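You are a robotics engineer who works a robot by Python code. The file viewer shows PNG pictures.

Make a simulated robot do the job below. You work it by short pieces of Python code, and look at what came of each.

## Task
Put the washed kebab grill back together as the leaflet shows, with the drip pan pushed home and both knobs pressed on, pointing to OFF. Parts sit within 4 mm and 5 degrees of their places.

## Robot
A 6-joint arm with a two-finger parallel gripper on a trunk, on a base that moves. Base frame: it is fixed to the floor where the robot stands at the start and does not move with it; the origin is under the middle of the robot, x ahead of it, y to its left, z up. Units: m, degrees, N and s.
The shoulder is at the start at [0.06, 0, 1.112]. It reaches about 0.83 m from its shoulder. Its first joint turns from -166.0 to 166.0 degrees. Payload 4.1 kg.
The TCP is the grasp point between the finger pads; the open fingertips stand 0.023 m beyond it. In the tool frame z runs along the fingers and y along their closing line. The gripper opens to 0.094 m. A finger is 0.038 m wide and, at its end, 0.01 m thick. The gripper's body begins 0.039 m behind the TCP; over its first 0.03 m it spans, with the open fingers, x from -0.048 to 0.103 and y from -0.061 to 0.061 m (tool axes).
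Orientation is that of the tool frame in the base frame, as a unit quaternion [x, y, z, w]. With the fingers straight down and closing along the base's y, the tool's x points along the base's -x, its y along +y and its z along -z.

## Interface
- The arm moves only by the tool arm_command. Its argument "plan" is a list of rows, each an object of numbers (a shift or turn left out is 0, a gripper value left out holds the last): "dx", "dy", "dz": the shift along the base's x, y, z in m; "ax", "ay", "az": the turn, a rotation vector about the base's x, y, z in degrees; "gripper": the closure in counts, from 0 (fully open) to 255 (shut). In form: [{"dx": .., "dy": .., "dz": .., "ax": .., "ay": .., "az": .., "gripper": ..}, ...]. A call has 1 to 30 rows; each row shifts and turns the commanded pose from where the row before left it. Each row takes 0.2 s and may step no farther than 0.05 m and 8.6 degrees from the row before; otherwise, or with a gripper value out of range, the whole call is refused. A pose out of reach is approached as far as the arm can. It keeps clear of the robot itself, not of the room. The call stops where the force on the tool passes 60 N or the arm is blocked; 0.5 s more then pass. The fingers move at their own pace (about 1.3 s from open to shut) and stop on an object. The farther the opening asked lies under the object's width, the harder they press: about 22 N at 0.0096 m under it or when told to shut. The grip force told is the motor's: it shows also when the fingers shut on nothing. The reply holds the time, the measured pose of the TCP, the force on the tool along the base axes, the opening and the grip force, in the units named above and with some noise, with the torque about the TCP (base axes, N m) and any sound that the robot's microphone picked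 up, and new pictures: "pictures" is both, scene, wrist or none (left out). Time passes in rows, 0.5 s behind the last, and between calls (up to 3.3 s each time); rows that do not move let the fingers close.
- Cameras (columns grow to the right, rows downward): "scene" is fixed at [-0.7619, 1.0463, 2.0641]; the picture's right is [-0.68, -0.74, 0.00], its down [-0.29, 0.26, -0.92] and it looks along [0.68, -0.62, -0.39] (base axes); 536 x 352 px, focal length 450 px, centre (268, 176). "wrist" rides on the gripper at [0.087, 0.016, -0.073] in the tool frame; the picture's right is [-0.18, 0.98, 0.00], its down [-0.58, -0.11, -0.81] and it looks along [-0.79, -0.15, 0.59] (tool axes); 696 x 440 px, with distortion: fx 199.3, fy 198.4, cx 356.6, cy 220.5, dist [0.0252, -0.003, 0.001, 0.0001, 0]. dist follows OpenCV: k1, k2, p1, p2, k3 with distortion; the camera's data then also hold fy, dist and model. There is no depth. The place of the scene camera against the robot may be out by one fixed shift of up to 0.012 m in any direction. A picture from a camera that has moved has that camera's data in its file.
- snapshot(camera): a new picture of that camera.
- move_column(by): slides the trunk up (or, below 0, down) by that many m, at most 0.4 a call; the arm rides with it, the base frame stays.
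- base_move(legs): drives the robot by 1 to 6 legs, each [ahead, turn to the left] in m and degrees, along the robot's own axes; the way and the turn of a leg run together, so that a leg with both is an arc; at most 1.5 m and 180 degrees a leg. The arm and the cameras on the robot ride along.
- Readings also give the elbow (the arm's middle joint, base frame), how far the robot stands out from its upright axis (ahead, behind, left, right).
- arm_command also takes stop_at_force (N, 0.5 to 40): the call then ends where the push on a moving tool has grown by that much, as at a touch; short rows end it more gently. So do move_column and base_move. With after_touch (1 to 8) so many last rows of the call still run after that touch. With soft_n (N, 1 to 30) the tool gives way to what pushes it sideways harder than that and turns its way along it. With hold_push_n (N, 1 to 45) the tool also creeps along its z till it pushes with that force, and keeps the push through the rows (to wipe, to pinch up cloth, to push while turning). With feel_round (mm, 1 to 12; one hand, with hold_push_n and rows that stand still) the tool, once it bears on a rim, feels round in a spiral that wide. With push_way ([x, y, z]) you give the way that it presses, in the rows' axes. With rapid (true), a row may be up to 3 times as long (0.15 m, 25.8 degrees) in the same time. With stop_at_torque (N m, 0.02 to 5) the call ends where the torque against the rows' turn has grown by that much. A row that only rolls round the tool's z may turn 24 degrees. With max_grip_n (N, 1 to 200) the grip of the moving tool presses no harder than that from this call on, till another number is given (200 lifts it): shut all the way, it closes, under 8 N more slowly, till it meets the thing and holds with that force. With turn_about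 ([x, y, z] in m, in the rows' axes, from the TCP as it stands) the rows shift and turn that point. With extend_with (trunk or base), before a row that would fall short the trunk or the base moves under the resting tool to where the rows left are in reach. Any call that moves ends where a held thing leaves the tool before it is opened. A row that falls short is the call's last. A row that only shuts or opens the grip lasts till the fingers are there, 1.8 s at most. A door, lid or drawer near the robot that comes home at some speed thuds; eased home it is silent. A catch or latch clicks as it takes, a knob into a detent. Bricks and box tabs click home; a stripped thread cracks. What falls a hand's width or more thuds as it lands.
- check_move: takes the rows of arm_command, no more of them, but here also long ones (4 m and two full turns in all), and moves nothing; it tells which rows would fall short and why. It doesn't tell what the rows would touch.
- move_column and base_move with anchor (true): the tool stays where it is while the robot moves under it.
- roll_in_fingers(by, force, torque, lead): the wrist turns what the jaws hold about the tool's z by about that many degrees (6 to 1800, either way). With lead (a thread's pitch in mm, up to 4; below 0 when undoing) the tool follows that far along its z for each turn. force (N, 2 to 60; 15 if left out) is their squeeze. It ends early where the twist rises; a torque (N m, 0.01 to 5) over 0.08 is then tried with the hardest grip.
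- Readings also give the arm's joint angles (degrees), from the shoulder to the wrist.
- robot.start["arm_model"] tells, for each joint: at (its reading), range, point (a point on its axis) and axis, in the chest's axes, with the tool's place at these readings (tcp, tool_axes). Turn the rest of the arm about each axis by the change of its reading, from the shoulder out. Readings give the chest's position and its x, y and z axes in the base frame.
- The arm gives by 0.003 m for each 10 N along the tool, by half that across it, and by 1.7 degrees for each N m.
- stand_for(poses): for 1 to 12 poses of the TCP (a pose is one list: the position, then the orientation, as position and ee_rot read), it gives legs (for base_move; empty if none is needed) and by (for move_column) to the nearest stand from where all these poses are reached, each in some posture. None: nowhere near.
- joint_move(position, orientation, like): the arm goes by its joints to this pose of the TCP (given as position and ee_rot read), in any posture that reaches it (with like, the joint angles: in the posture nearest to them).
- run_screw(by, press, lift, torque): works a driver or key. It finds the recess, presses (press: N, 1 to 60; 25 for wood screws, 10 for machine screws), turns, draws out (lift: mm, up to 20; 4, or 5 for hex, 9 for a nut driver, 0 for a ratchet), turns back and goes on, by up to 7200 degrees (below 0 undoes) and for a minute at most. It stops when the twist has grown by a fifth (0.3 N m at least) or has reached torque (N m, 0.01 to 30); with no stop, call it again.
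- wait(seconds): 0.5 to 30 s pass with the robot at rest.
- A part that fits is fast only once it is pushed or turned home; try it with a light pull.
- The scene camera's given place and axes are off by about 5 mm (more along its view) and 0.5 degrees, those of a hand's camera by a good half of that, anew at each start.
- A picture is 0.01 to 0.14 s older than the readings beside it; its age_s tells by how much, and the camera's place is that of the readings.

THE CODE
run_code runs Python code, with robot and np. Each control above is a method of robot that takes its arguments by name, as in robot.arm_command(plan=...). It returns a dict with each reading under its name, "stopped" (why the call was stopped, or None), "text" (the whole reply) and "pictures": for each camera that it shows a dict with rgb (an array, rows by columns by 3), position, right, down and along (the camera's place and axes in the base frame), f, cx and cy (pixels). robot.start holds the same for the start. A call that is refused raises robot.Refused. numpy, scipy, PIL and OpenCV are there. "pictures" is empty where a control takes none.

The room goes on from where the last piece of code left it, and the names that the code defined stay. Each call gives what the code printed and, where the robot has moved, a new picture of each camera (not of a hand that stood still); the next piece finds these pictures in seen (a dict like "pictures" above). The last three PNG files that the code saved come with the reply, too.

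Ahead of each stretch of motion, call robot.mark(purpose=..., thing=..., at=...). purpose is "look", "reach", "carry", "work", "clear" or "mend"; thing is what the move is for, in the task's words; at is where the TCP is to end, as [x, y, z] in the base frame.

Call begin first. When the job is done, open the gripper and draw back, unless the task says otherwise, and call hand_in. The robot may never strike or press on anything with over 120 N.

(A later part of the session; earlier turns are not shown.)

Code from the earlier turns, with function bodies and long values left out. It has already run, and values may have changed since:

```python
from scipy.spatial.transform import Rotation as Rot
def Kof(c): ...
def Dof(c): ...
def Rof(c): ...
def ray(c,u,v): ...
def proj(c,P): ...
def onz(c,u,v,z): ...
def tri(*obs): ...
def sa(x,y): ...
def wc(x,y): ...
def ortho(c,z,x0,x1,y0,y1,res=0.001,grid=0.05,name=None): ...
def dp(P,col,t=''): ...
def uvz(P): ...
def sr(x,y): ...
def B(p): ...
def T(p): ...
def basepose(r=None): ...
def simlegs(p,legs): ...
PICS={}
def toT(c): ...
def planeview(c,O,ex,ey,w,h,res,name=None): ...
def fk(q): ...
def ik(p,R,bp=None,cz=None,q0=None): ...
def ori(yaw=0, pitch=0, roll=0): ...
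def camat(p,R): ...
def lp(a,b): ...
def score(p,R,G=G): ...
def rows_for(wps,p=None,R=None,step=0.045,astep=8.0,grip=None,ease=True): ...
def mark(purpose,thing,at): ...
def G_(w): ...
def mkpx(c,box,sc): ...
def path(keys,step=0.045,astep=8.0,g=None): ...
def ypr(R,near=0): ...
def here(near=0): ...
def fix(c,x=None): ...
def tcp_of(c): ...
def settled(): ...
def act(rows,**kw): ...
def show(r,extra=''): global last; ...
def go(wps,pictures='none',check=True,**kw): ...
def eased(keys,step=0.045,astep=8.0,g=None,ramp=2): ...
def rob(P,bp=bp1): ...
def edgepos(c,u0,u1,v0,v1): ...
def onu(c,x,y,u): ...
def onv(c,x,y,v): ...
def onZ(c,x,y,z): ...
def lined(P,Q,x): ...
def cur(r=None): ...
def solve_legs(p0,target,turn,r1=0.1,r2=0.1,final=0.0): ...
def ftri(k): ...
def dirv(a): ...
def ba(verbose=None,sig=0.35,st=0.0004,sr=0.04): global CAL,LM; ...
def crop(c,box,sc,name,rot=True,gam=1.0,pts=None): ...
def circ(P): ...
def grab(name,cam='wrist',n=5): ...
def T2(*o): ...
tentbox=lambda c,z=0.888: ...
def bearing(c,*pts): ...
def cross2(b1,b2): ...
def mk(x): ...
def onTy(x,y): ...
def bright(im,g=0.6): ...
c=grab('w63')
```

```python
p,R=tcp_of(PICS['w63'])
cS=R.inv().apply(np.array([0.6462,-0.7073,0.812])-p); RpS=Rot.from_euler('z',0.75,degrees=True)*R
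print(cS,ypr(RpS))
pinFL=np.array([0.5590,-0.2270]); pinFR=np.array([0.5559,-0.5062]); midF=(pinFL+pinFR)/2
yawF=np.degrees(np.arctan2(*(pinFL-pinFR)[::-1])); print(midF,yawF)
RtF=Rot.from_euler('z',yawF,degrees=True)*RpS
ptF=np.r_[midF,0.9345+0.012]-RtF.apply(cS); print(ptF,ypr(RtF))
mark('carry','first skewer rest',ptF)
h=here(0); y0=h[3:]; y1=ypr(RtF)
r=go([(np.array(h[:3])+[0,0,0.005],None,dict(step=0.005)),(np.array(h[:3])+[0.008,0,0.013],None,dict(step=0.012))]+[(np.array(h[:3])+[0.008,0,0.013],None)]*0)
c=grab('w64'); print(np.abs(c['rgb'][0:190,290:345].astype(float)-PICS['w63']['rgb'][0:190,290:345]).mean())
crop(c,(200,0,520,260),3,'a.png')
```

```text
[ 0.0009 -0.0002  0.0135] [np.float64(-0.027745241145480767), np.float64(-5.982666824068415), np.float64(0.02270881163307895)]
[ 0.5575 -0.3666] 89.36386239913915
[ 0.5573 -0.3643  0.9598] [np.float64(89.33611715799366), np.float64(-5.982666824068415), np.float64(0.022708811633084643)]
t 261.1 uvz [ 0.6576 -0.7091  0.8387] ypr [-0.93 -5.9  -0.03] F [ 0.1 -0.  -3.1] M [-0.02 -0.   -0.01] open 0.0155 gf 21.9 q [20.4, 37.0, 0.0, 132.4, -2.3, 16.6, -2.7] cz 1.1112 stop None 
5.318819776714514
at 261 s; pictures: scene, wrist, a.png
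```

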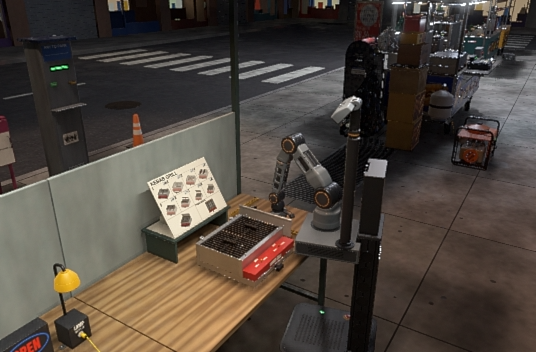

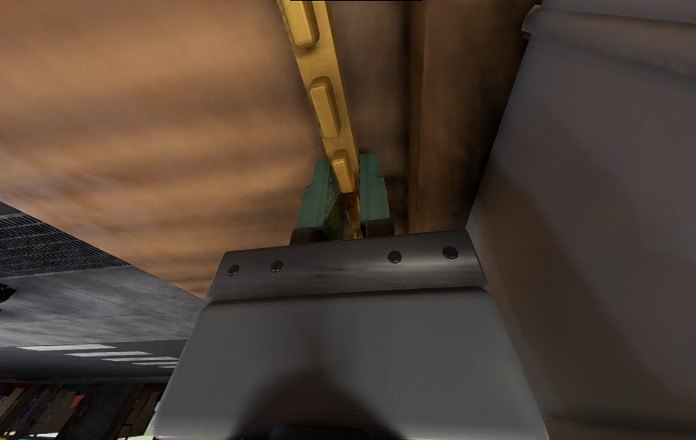

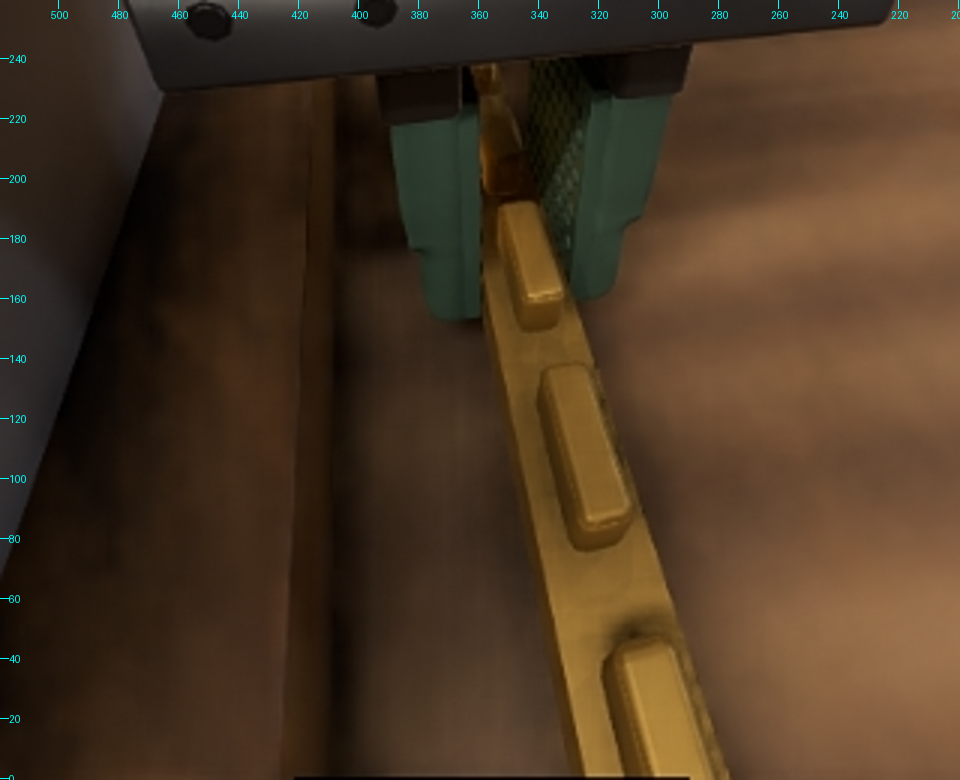

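```python
h=here(0)
r=go(eased([h,[0.682,-0.710,0.856]+y0,[0.69,-0.713,0.93]+y0,[0.685,-0.70,1.0,4,-6,0],[0.65,-0.58,1.02,48,-6,0],[0.595,-0.45,1.005]+y1]))
c=grab('w65'); print(here(90))
crop(c,(0,0,696,440),1.6,'a.png')
bright(ortho(fix(c),0.9345,0.50,0.70,-0.56,-0.26,0.0003,0.02),0.8).save('b.png')
```

```text
t 264.8 uvz [ 0.5938 -0.4498  1.0044] ypr [89.45 -5.57 -0.06] F [-0.4  0.2 -3.3] M [ 0.   -0.02  0.02] open 0.0155 gf 22.3 q [-31.8, 10.0, 0.0, 129.3, -5.5, 45.0, -39.1] cz 1.1113 stop None 
[np.float64(0.5936105921900973), np.float64(-0.44986520170131844), np.float64(1.0035767349472031), np.float64(89.5694892613051), np.float64(-5.783393030810775), np.float64(0.10294161442001848)]
at 265 s; pictures: scene, wrist, a.png, b.png
```

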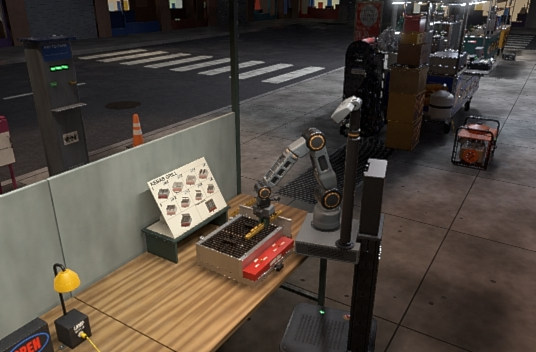

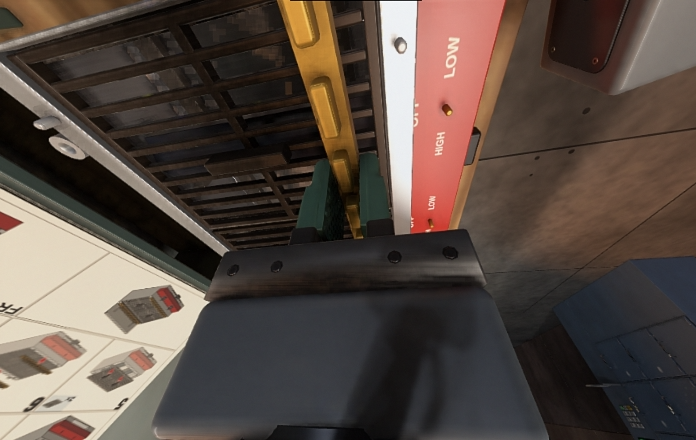

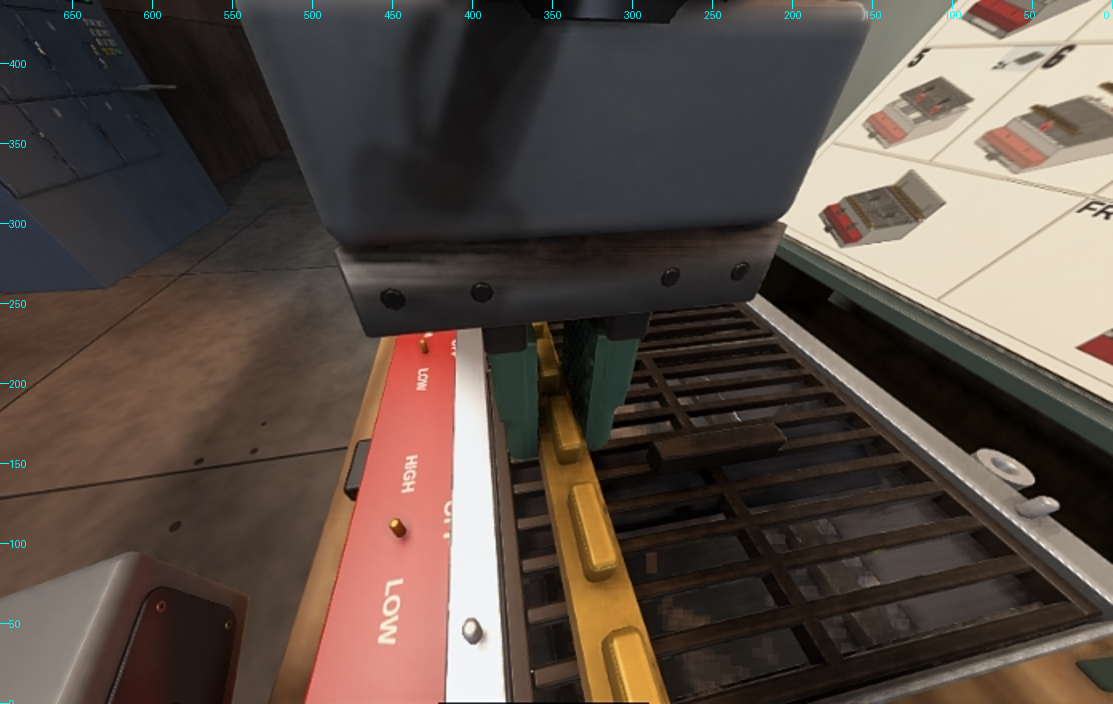

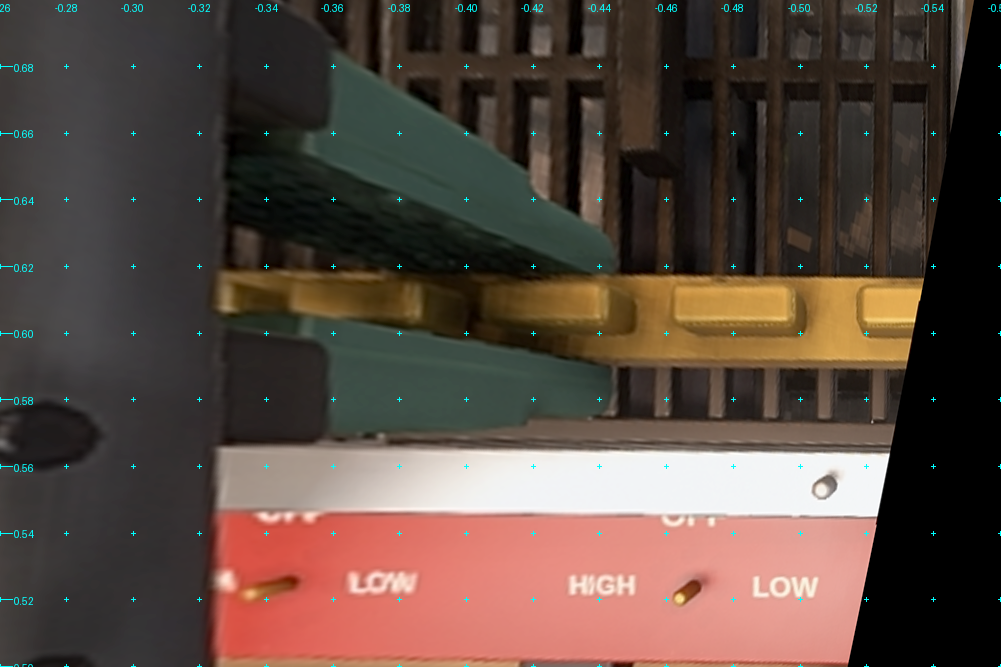

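```python
c=PICS['w65']
bright(ortho(fix(c),0.9345,0.535,0.60,-0.54,-0.42,0.0001,0.01),0.7).save('a.png')
bright(ortho(fix(PICS['w58']),0.931,0.54,0.62,-0.54,-0.30,0.0002,0.01),0.6).save('b.png')
bright(ortho(fix(c),0.931,0.54,0.70,-0.54,-0.30,0.0002,0.01),0.6).save('c.png')
print(fix(c)['position'])
```

```text
[ 0.5726 -0.5306  1.0907]
at 265 s; pictures: a.png, b.png, c.png
```

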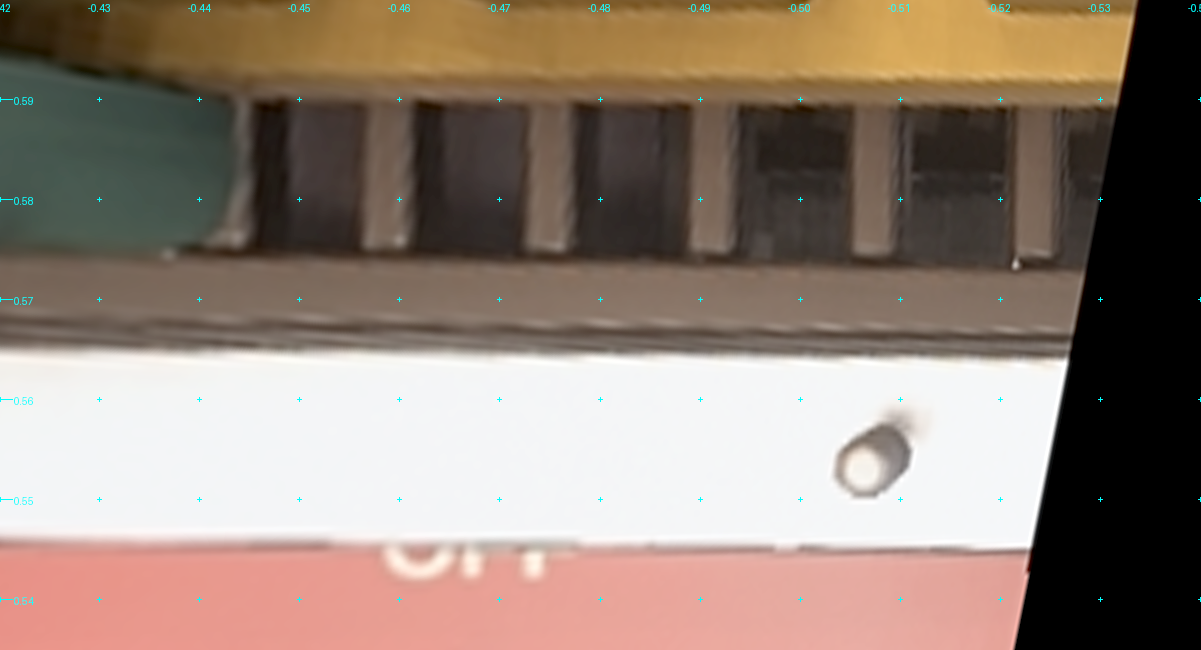

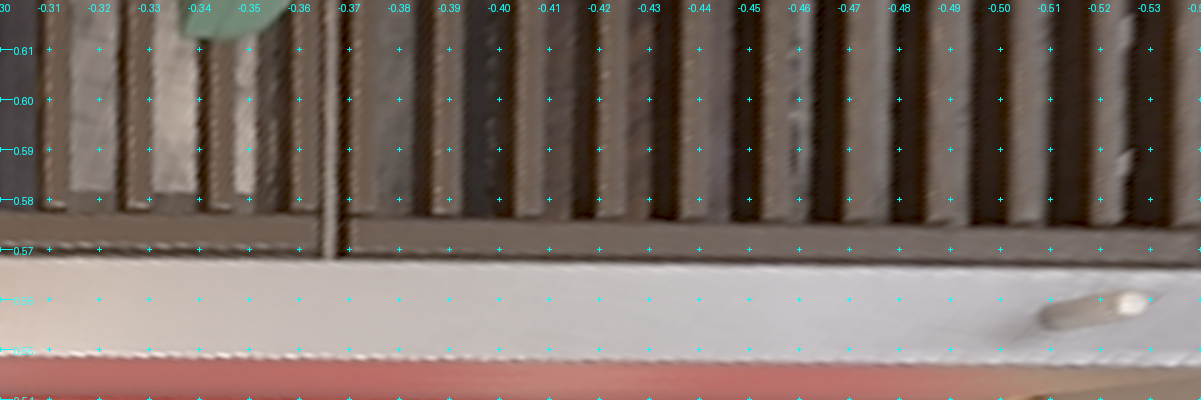

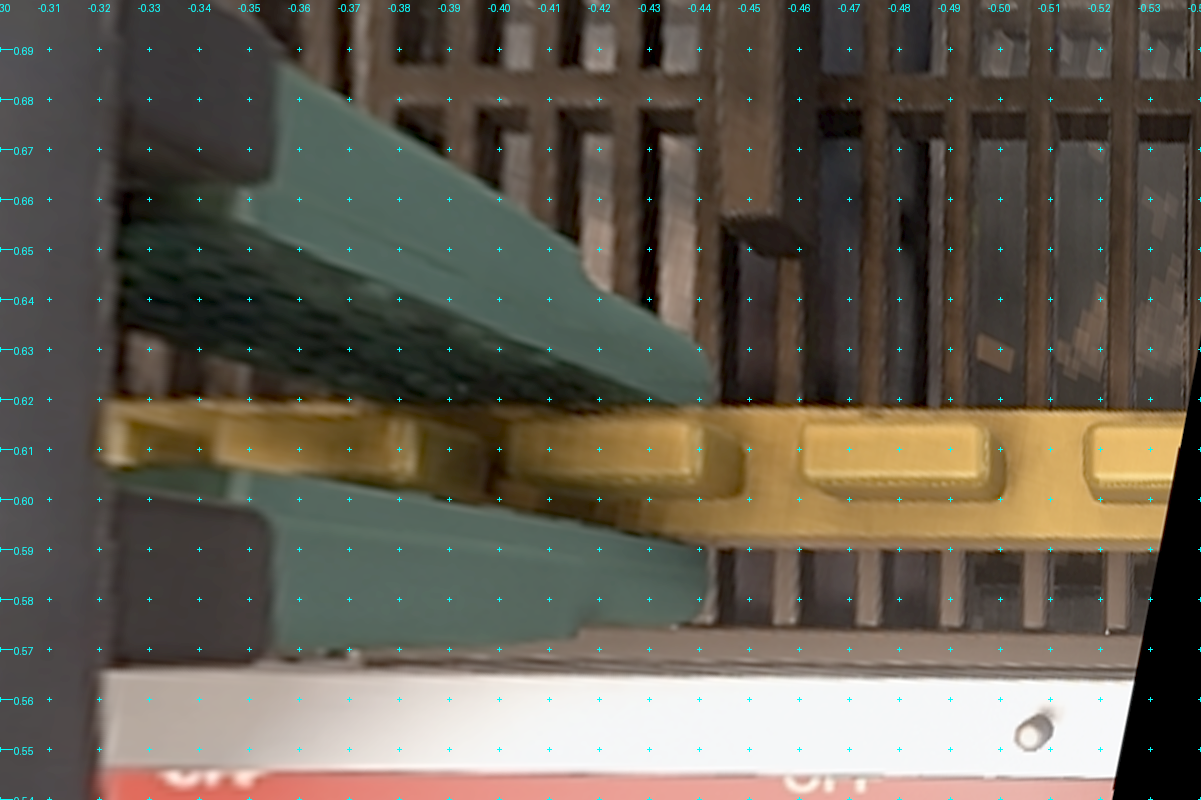

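```python
midF=np.array([0.5561,-0.368]); yawF=89.4
RtF=Rot.from_euler('z',yawF,degrees=True)*RpS
ptF=np.r_[midF,0.9345+0.012]-RtF.apply(cS); y1=ypr(RtF)
r=go(eased([here(90),[0.563,-0.385,0.992]+y1,list(ptF+[0,0,0.016])+y1],step=0.035))
c=grab('w66'); p,R=tcp_of(c); cs=p+R.apply(cS); print(here(90),cs,fix(c)['position'])
bright(ortho(fix(c),0.9345,0.525,0.61,-0.47,-0.28,0.00016,0.01),0.7).save('a.png')
bright(ortho(fix(c),cs[2],0.525,0.61,-0.47,-0.28,0.00016,0.01),0.7).save('b.png')
bright(ortho(fix(c),0.931,0.525,0.70,-0.47,-0.28,0.00016,0.01),0.6).save('c.png')
```

```text
t 266.2 uvz [ 0.5592 -0.3651  0.9788] ypr [89.29 -5.57 -0.07] F [ 0.1  0.2 -3.1] M [-0.    0.02 -0.02] open 0.0155 gf 21.7 q [-44.6, 20.1, 0.0, 120.6, -4.1, 44.3, -27.2] cz 1.1113 stop None 
[np.float64(0.5586871990687476), np.float64(-0.36509708140832636), np.float64(0.9776184705536634), np.float64(89.37809667735216), np.float64(-5.822199510615828), np.float64(0.11925824641345872)] [ 0.5589 -0.3673  0.9643] [ 0.5374 -0.4457  1.0648]
at 266 s; pictures: scene, wrist, a.png, b.png, c.png
```

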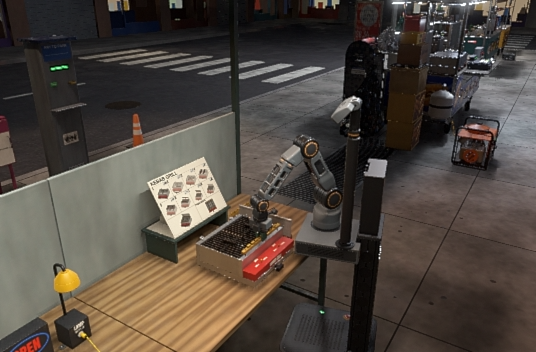

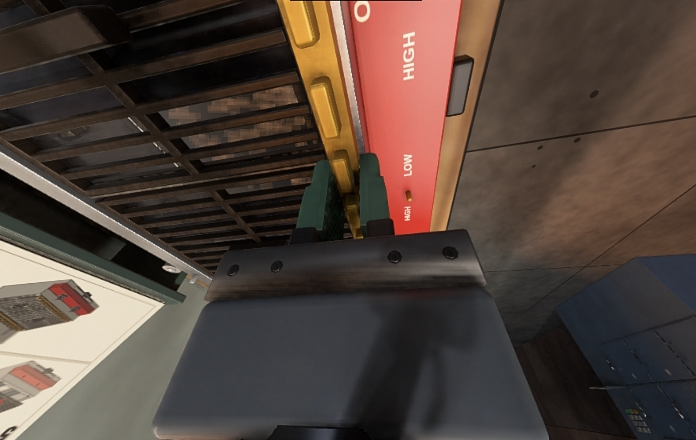

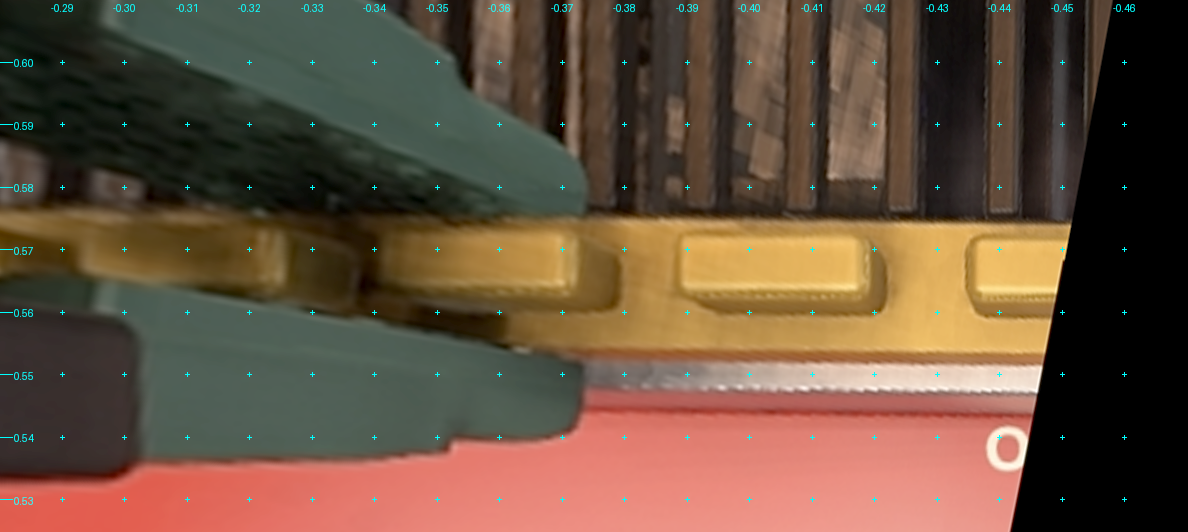

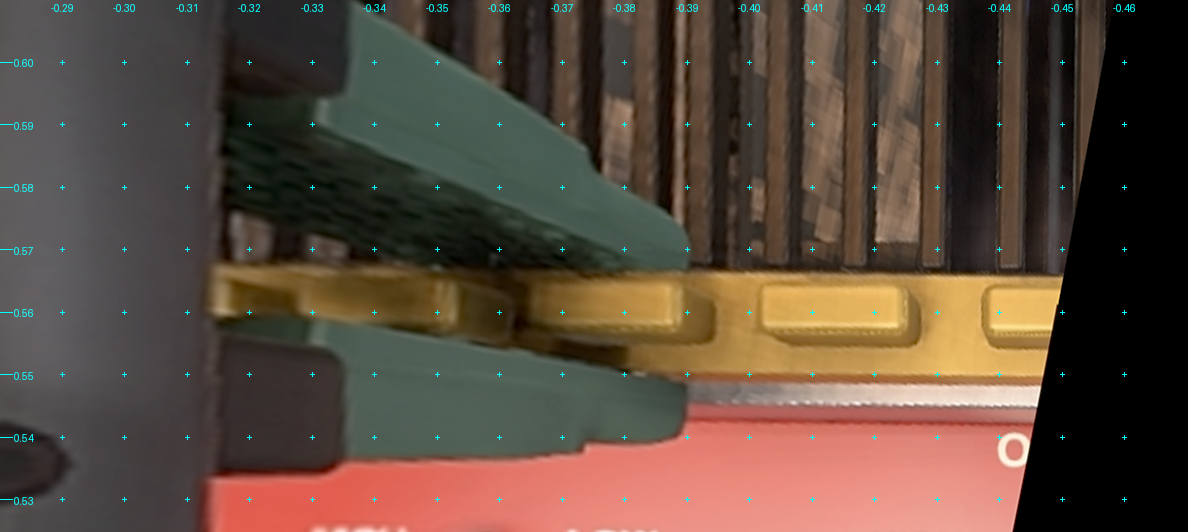

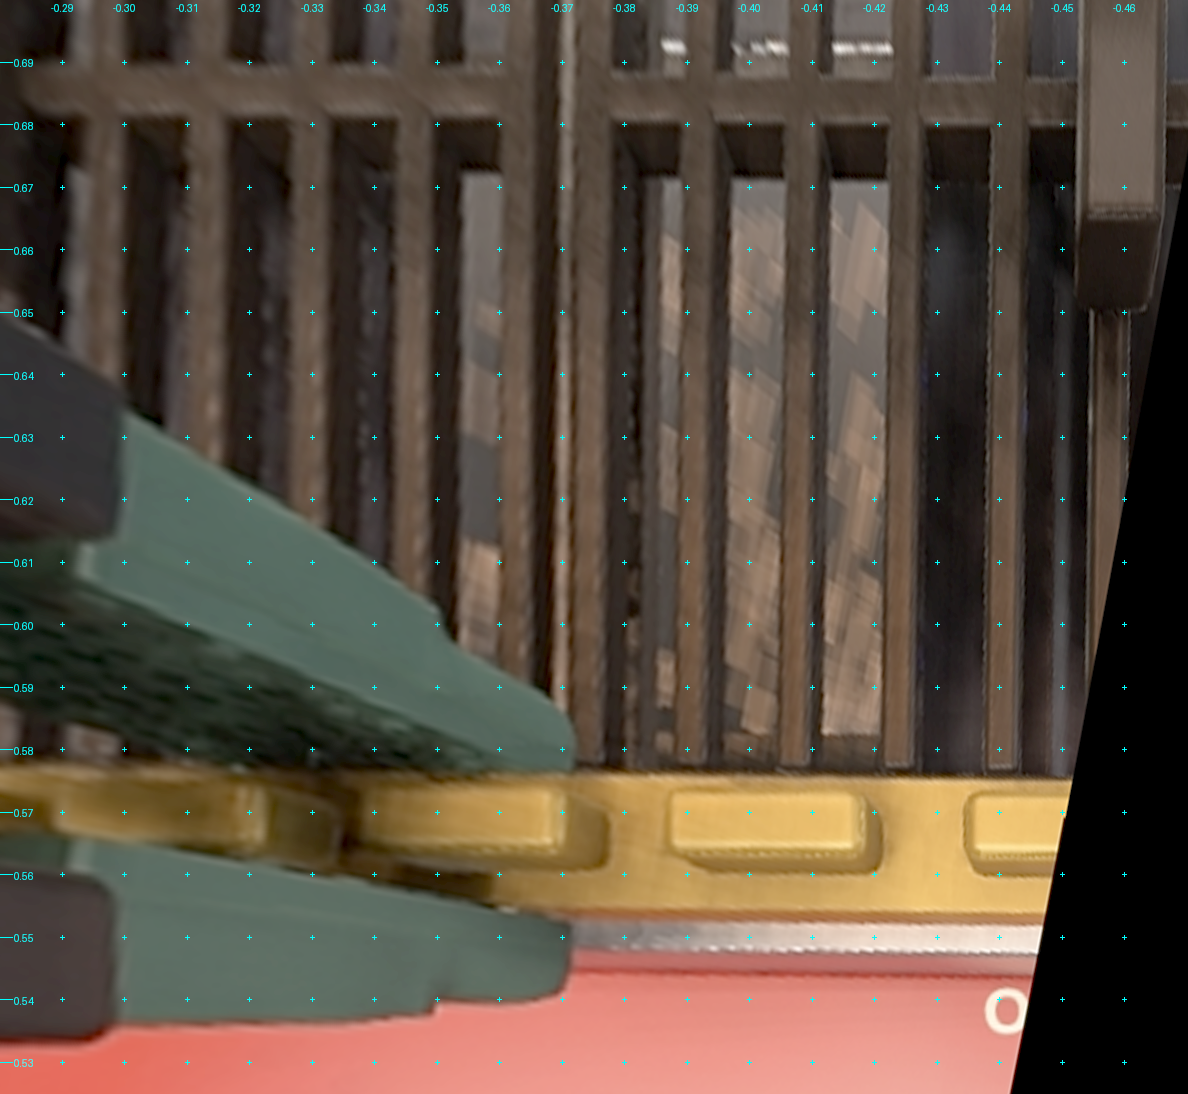

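```python
r=act([dict(u=-0.0011,z=-0.003),dict(z=-0.002)],stop_at_force=3)
c=grab('w67'); p,R=tcp_of(c); cs=p+R.apply(cS); print(here(90),cs,fix(c)['position'])
bright(ortho(fix(c),0.9345,0.535,0.60,-0.46,-0.34,0.0001,0.01),0.7).save('a.png')
bright(ortho(fix(c),cs[2],0.535,0.60,-0.46,-0.34,0.0001,0.01),0.7).save('b.png')
```

```text
t 267.0 uvz [ 0.5568 -0.3652  0.9742] ypr [89.46 -5.73 -0.04] F [ 0.8  0.2 -2.3] M [-0.02 -0.    0.01] open 0.0155 gf 22.1 q [-44.8, 20.6, 0.0, 121.0, -4.2, 43.5, -26.9] cz 1.1113 stop None 
[np.float64(0.5555690426299232), np.float64(-0.3643141396771663), np.float64(0.9716188630523321), np.float64(89.43380101779897), np.float64(-5.816425316663816), np.float64(0.14583042675829375)] [ 0.5557 -0.3666  0.9583] [ 0.5344 -0.4449  1.0588]
at 267 s; pictures: scene, wrist, a.png, b.png
```

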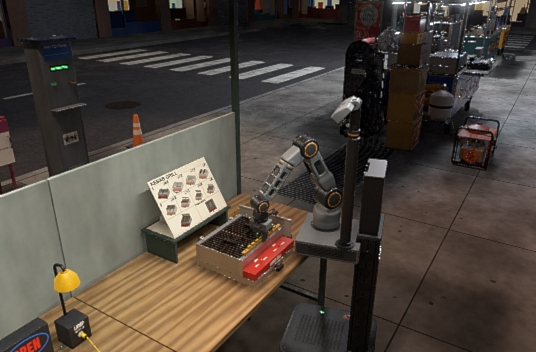

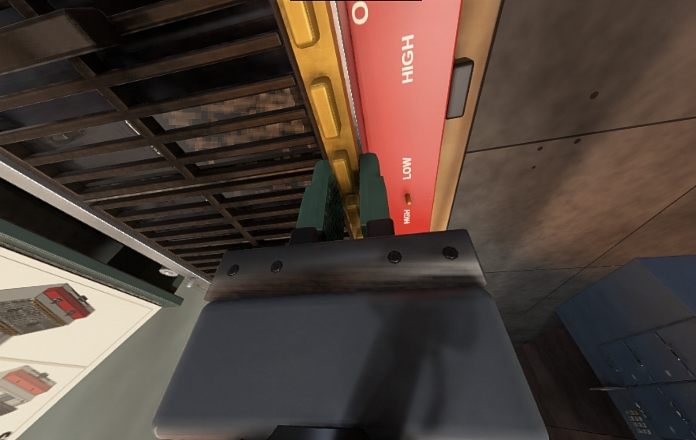

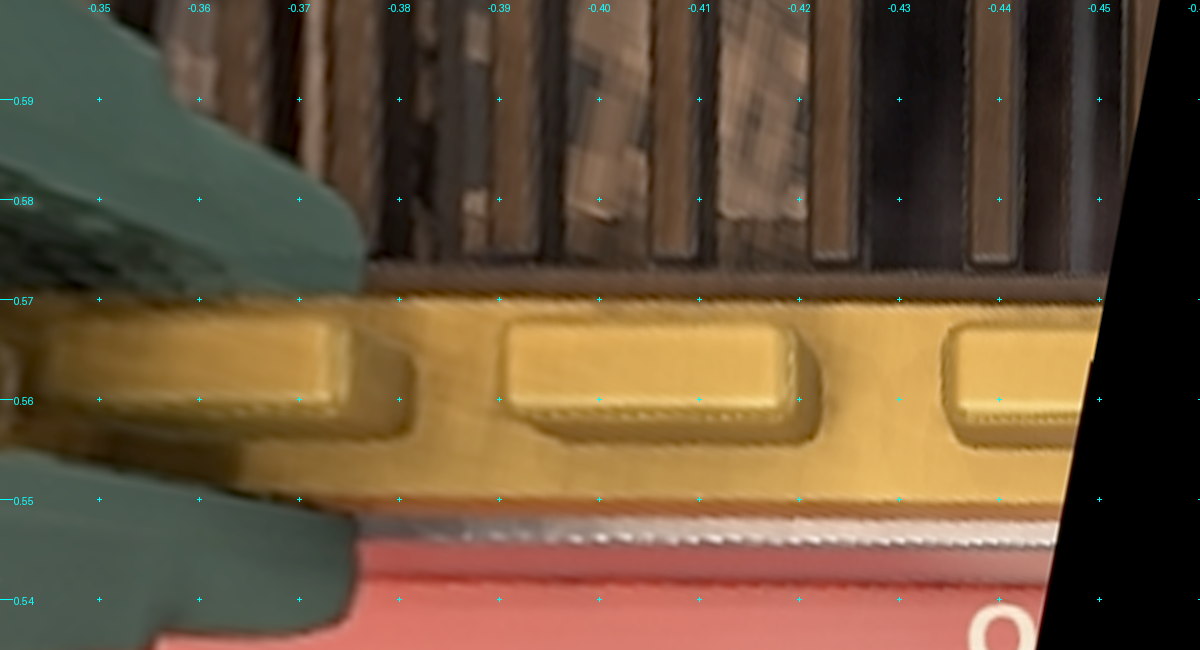

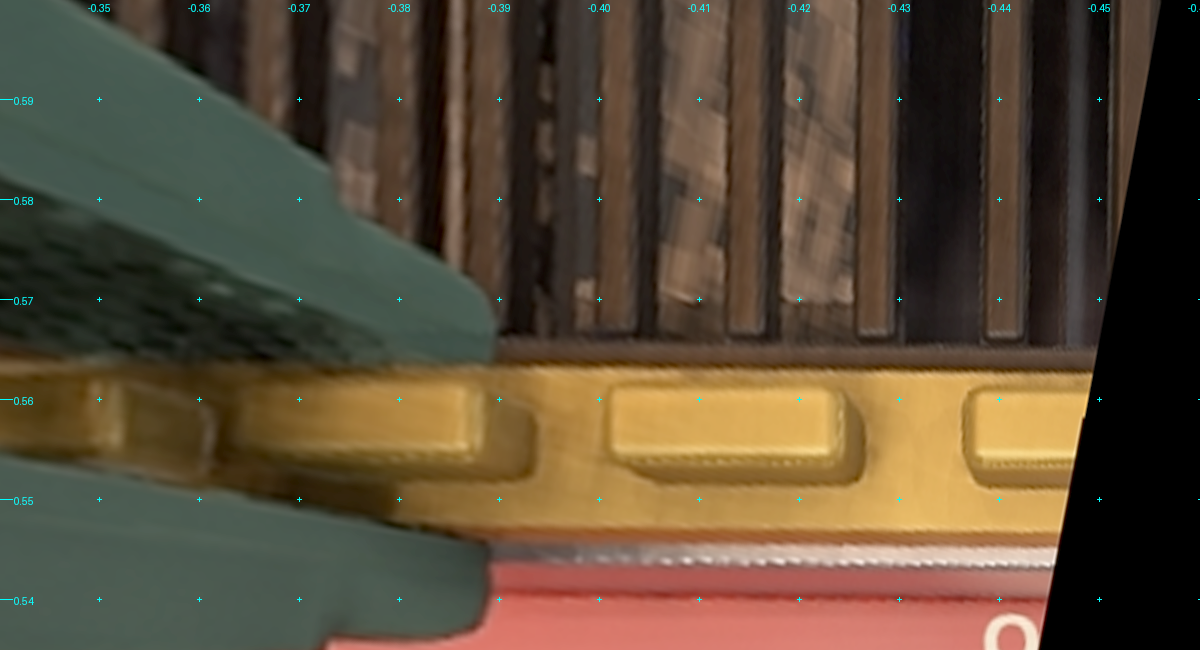

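```python
r=act([dict(z=-0.002)]*7,stop_at_force=5)
c=grab('w68'); p,R=tcp_of(c); cs=p+R.apply(cS); print(here(90),cs)
bright(ortho(fix(c),cs[2],0.535,0.60,-0.46,-0.34,0.0001,0.01),0.7).save('b.png')
s_=grab('s68','scene'); crop(s_,(190,195,310,285),8,'a.png',rot=False)
```

```text
t 268.6 uvz [ 0.5572 -0.366   0.9665] ypr [89.46 -5.64  0.03] F [-0.1  2.9 -4. ] M [ 0.08  0.06 -0.03] open 0.0155 gf 21.8 q [-44.7, 21.6, 0.0, 121.1, -4.1, 42.3, -27.0] cz 1.1112 stop stopped in row 5: the force on the tool changed by as much as was asked; the commanded pos 
[np.float64(0.5566235988155331), np.float64(-0.3646873491143223), np.float64(0.9644400581372765), np.float64(89.3641411864584), np.float64(-5.601097860723038), np.float64(0.06445598301453537)] [ 0.5568 -0.3669  0.9511]
at 269 s; pictures: scene, wrist, b.png, a.png
```

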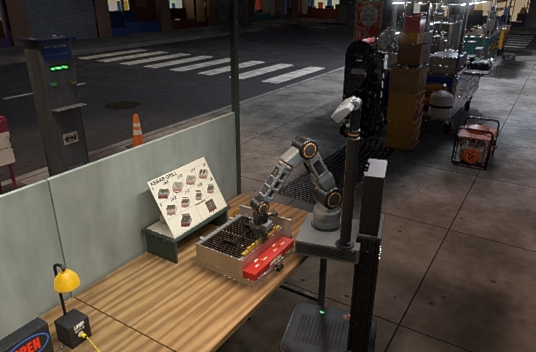

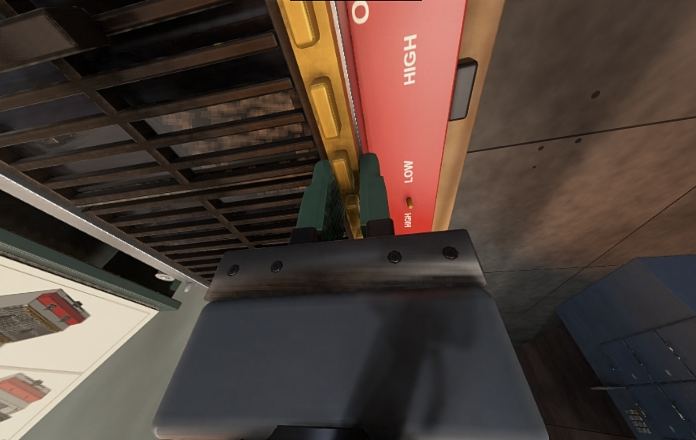

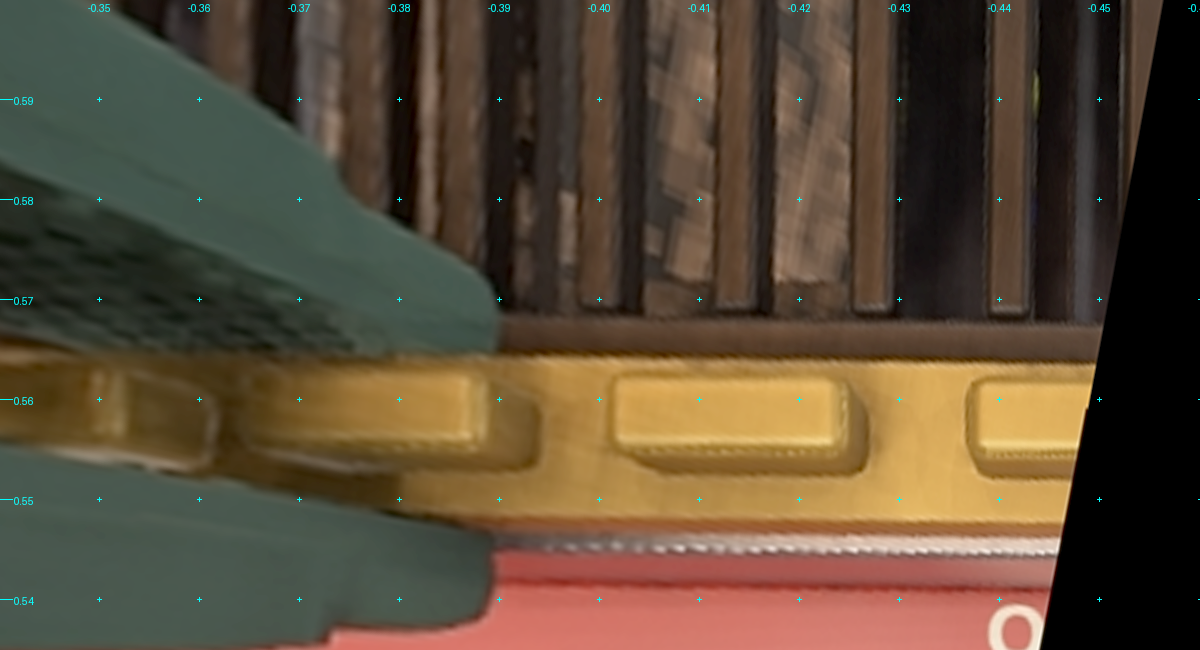

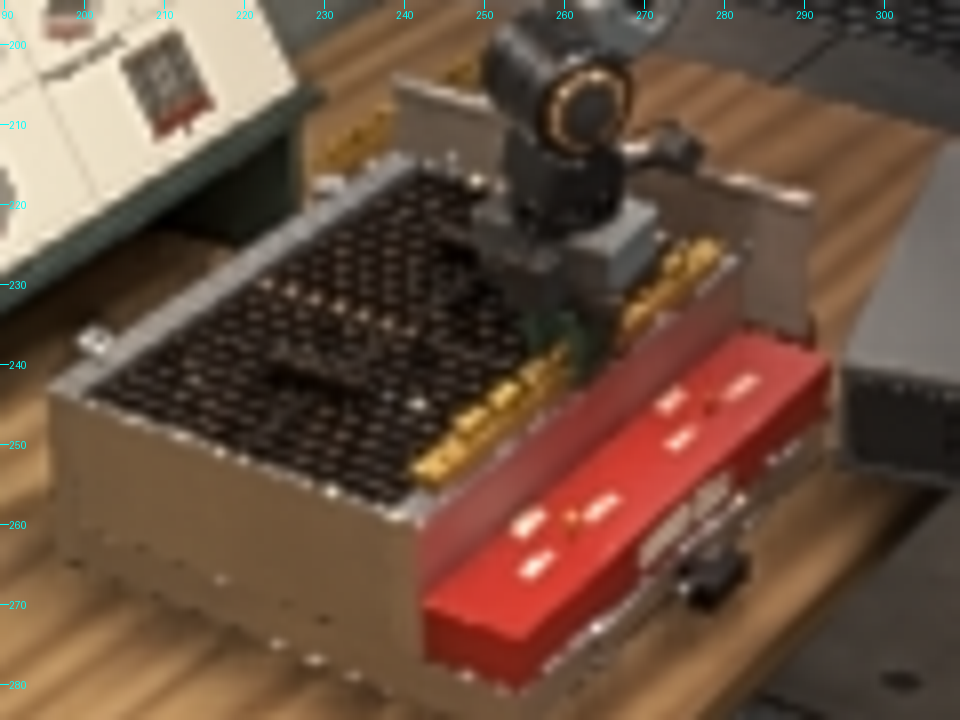

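```python
r=act([dict(v=0.0005,z=-0.002),dict(z=-0.0015),dict(z=-0.001),dict(z=-0.001),dict(),dict()],stop_at_force=9)
c=grab('w69'); p,R=tcp_of(c); cs=p+R.apply(cS); print(here(90),cs)
bright(ortho(fix(c),cs[2],0.535,0.60,-0.46,-0.34,0.0001,0.01),0.7).save('b.png')
```

```text
t 269.9 uvz [ 0.5562 -0.3649  0.9621] ypr [89.46 -5.89 -0.02] F [-0.1  2.5 -1.8] M [-0.1  -0.02 -0.05] open 0.0155 gf 22.2 q [-44.8, 22.3, 0.0, 121.0, -4.3, 41.9, -26.6] cz 1.1113 stop None 
   >> mean force: [-0.75, 1.88, -1.19]
[np.float64(0.5566182430110619), np.float64(-0.3649361339219462), np.float64(0.9611884250962299), np.float64(89.34978410002996), np.float64(-5.947017225969833), np.float64(-0.02737276684590732)] [ 0.5568 -0.3672  0.9479]
at 270 s; pictures: scene, wrist, b.png
```

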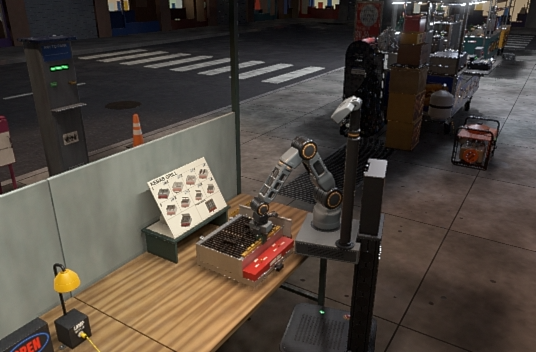

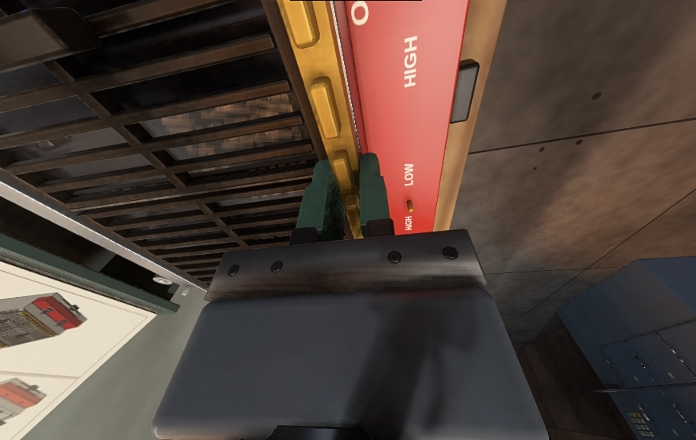

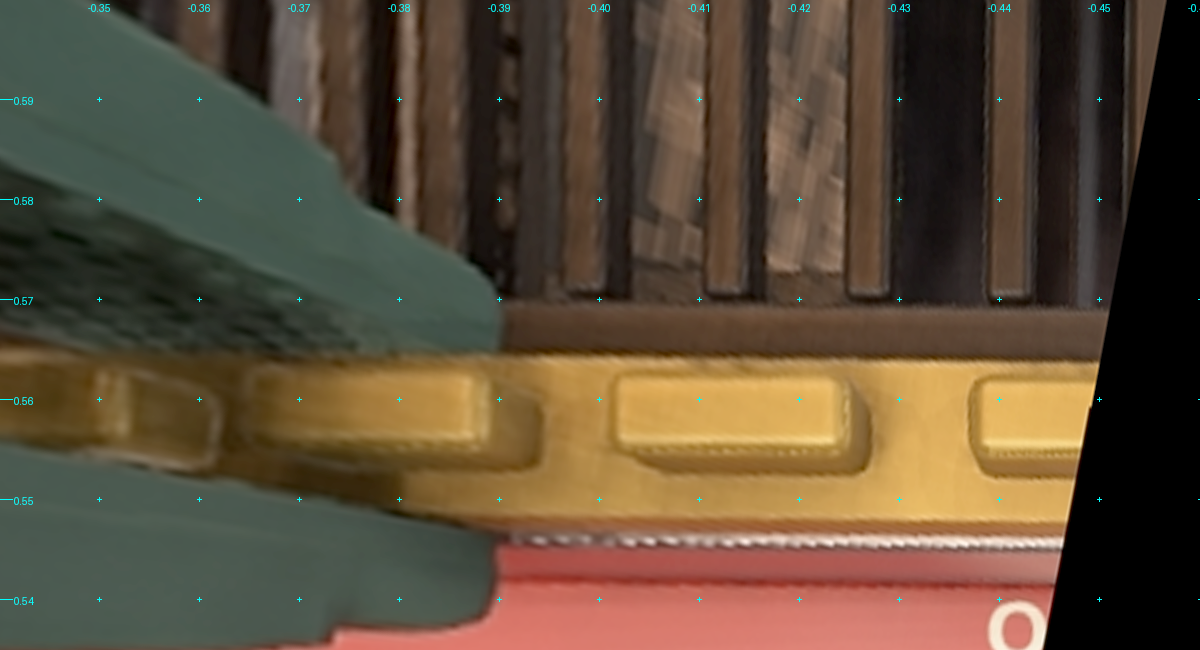

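```python
print([ (rl,ik([0.987,-0.83,0.826],ori(90,-6,rl),q0=[29,80,0,35,0,60,-100])) for rl in (-4,-3,0,3)])
mark('clear','first skewer rest',[0.575,-0.39,1.02])
r=act([dict(z=-0.0007,g=G_(0.028))])
h=here(90)
r=go(eased([h,[h[0],h[1],0.99]+h[3:],[0.59,-0.42,1.03,90,-6,0]],step=0.04))
c=grab('w70')
crop(c,(0,0,696,440),1.6,'a.png')
bright(ortho(fix(c),0.9465,0.50,0.62,-0.55,-0.28,0.00025,0.01),0.8).save('b.png')
```

```text
[(-4, (array([ 27.1,  79.8,   0. ,  38.7,  -6. ,  56.4, -99.6]), 0.0)), (-3, (array([ 27. ,  81. ,   0. ,  36.3,  -6.1,  58.6, -99.6]), 0.0)), (0, (array([ 26.8,  85.8,   0. ,  26.7,  -6.4,  66.3, -99.7]), 0.0)), (3, (array([  26.7,   93. ,    0. ,   12.8,   -6.7,   75.4, -100.2]), 3.1))]
t 270.8 uvz [ 0.5549 -0.3667  0.9593] ypr [89.46 -5.89 -0.02] F [-0.4  0.7  0.1] M [ 0.02 -0.02  0.  ] open 0.0277 gf 0.1 q [-44.9, 22.5, 0.0, 121.2, -4.4, 41.5, -26.5] cz 1.1112 stop None 
t 272.3 uvz [ 0.5887 -0.4209  1.0305] ypr [89.87 -5.73 -0.02] F [-0.8  0.9 -1.1] M [ 0.01  0.02 -0.03] open 0.0277 gf 0.1 q [-35.8, 9.4, 0.0, 124.5, -4.7, 50.5, -36.4] cz 1.1113 stop None
at 272 s; pictures: scene, wrist, a.png, b.png
```

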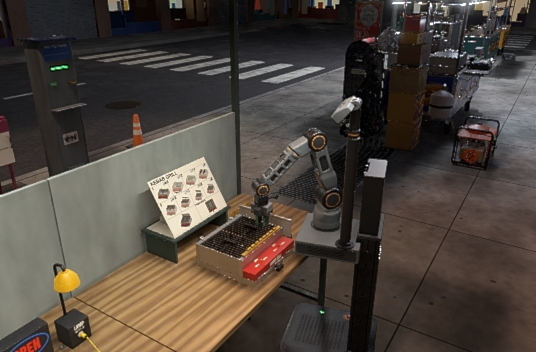

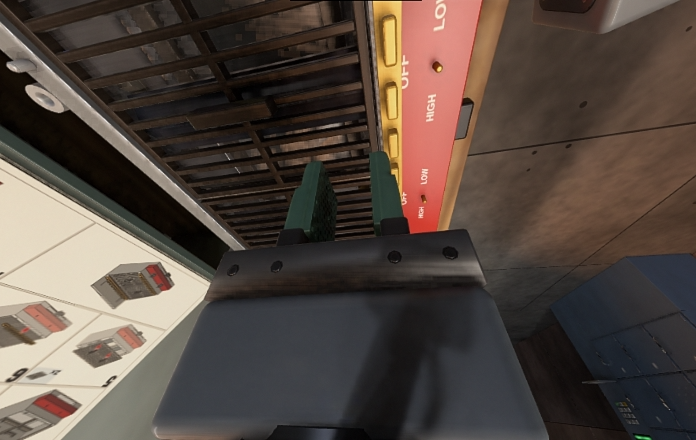

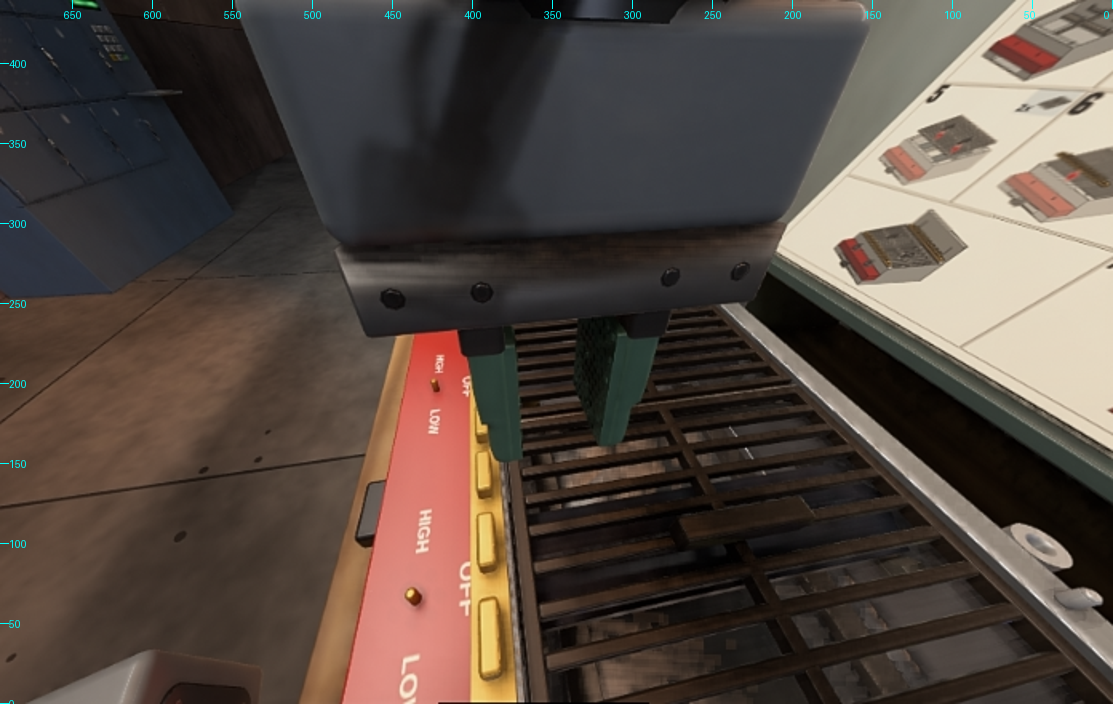

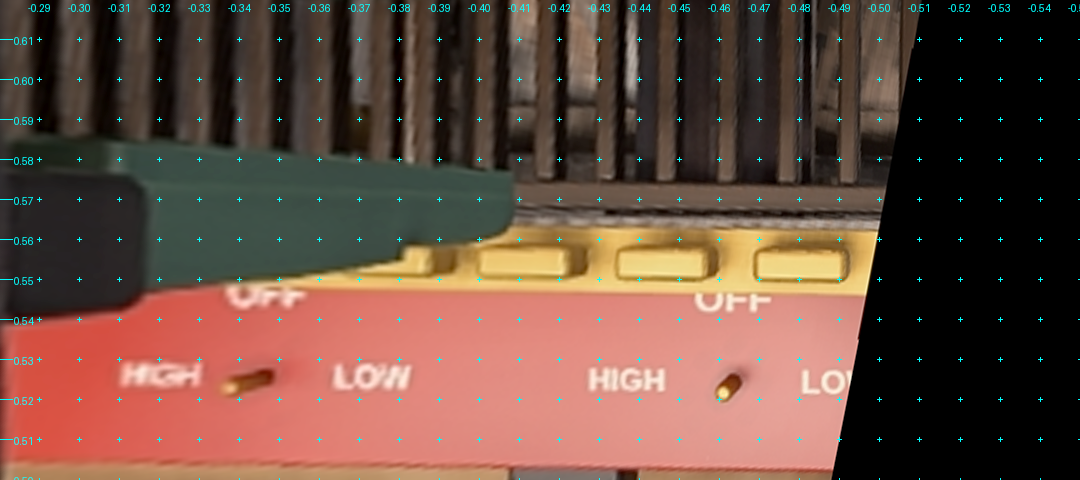

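```python
mark('reach','second skewer rest',[0.985,-0.83,0.826])
r=go(eased([here(90),[0.74,-0.60,1.035,90,-6,0],[0.91,-0.78,0.99,90,-6,0],[0.984,-0.835,0.91,90,-6,0]]))
c=grab('w71'); print(here(90))
crop(c,(0,0,696,440),1.6,'a.png')
bright(ortho(fix(c),0.812,0.85,1.03,-0.96,-0.64,0.0003,0.01),0.8).save('b.png')
```

```text
t 275.8 uvz [ 0.9839 -0.8327  0.9102] ypr [89.87 -5.89  0.  ] F [0.7 0.5 0.3] M [-0.03 -0.    0.01] open 0.0277 gf 0.1 q [27.2, 72.5, 0.0, 38.0, -6.3, 68.3, -100.2] cz 1.1113 stop None 
[np.float64(0.9848904926043489), np.float64(-0.8343288242465688), np.float64(0.9090790807942983), np.float64(89.8310237217327), np.float64(-6.080015867618931), np.float64(0.0641469951850101)]
at 276 s; pictures: scene, wrist, a.png, b.png
```

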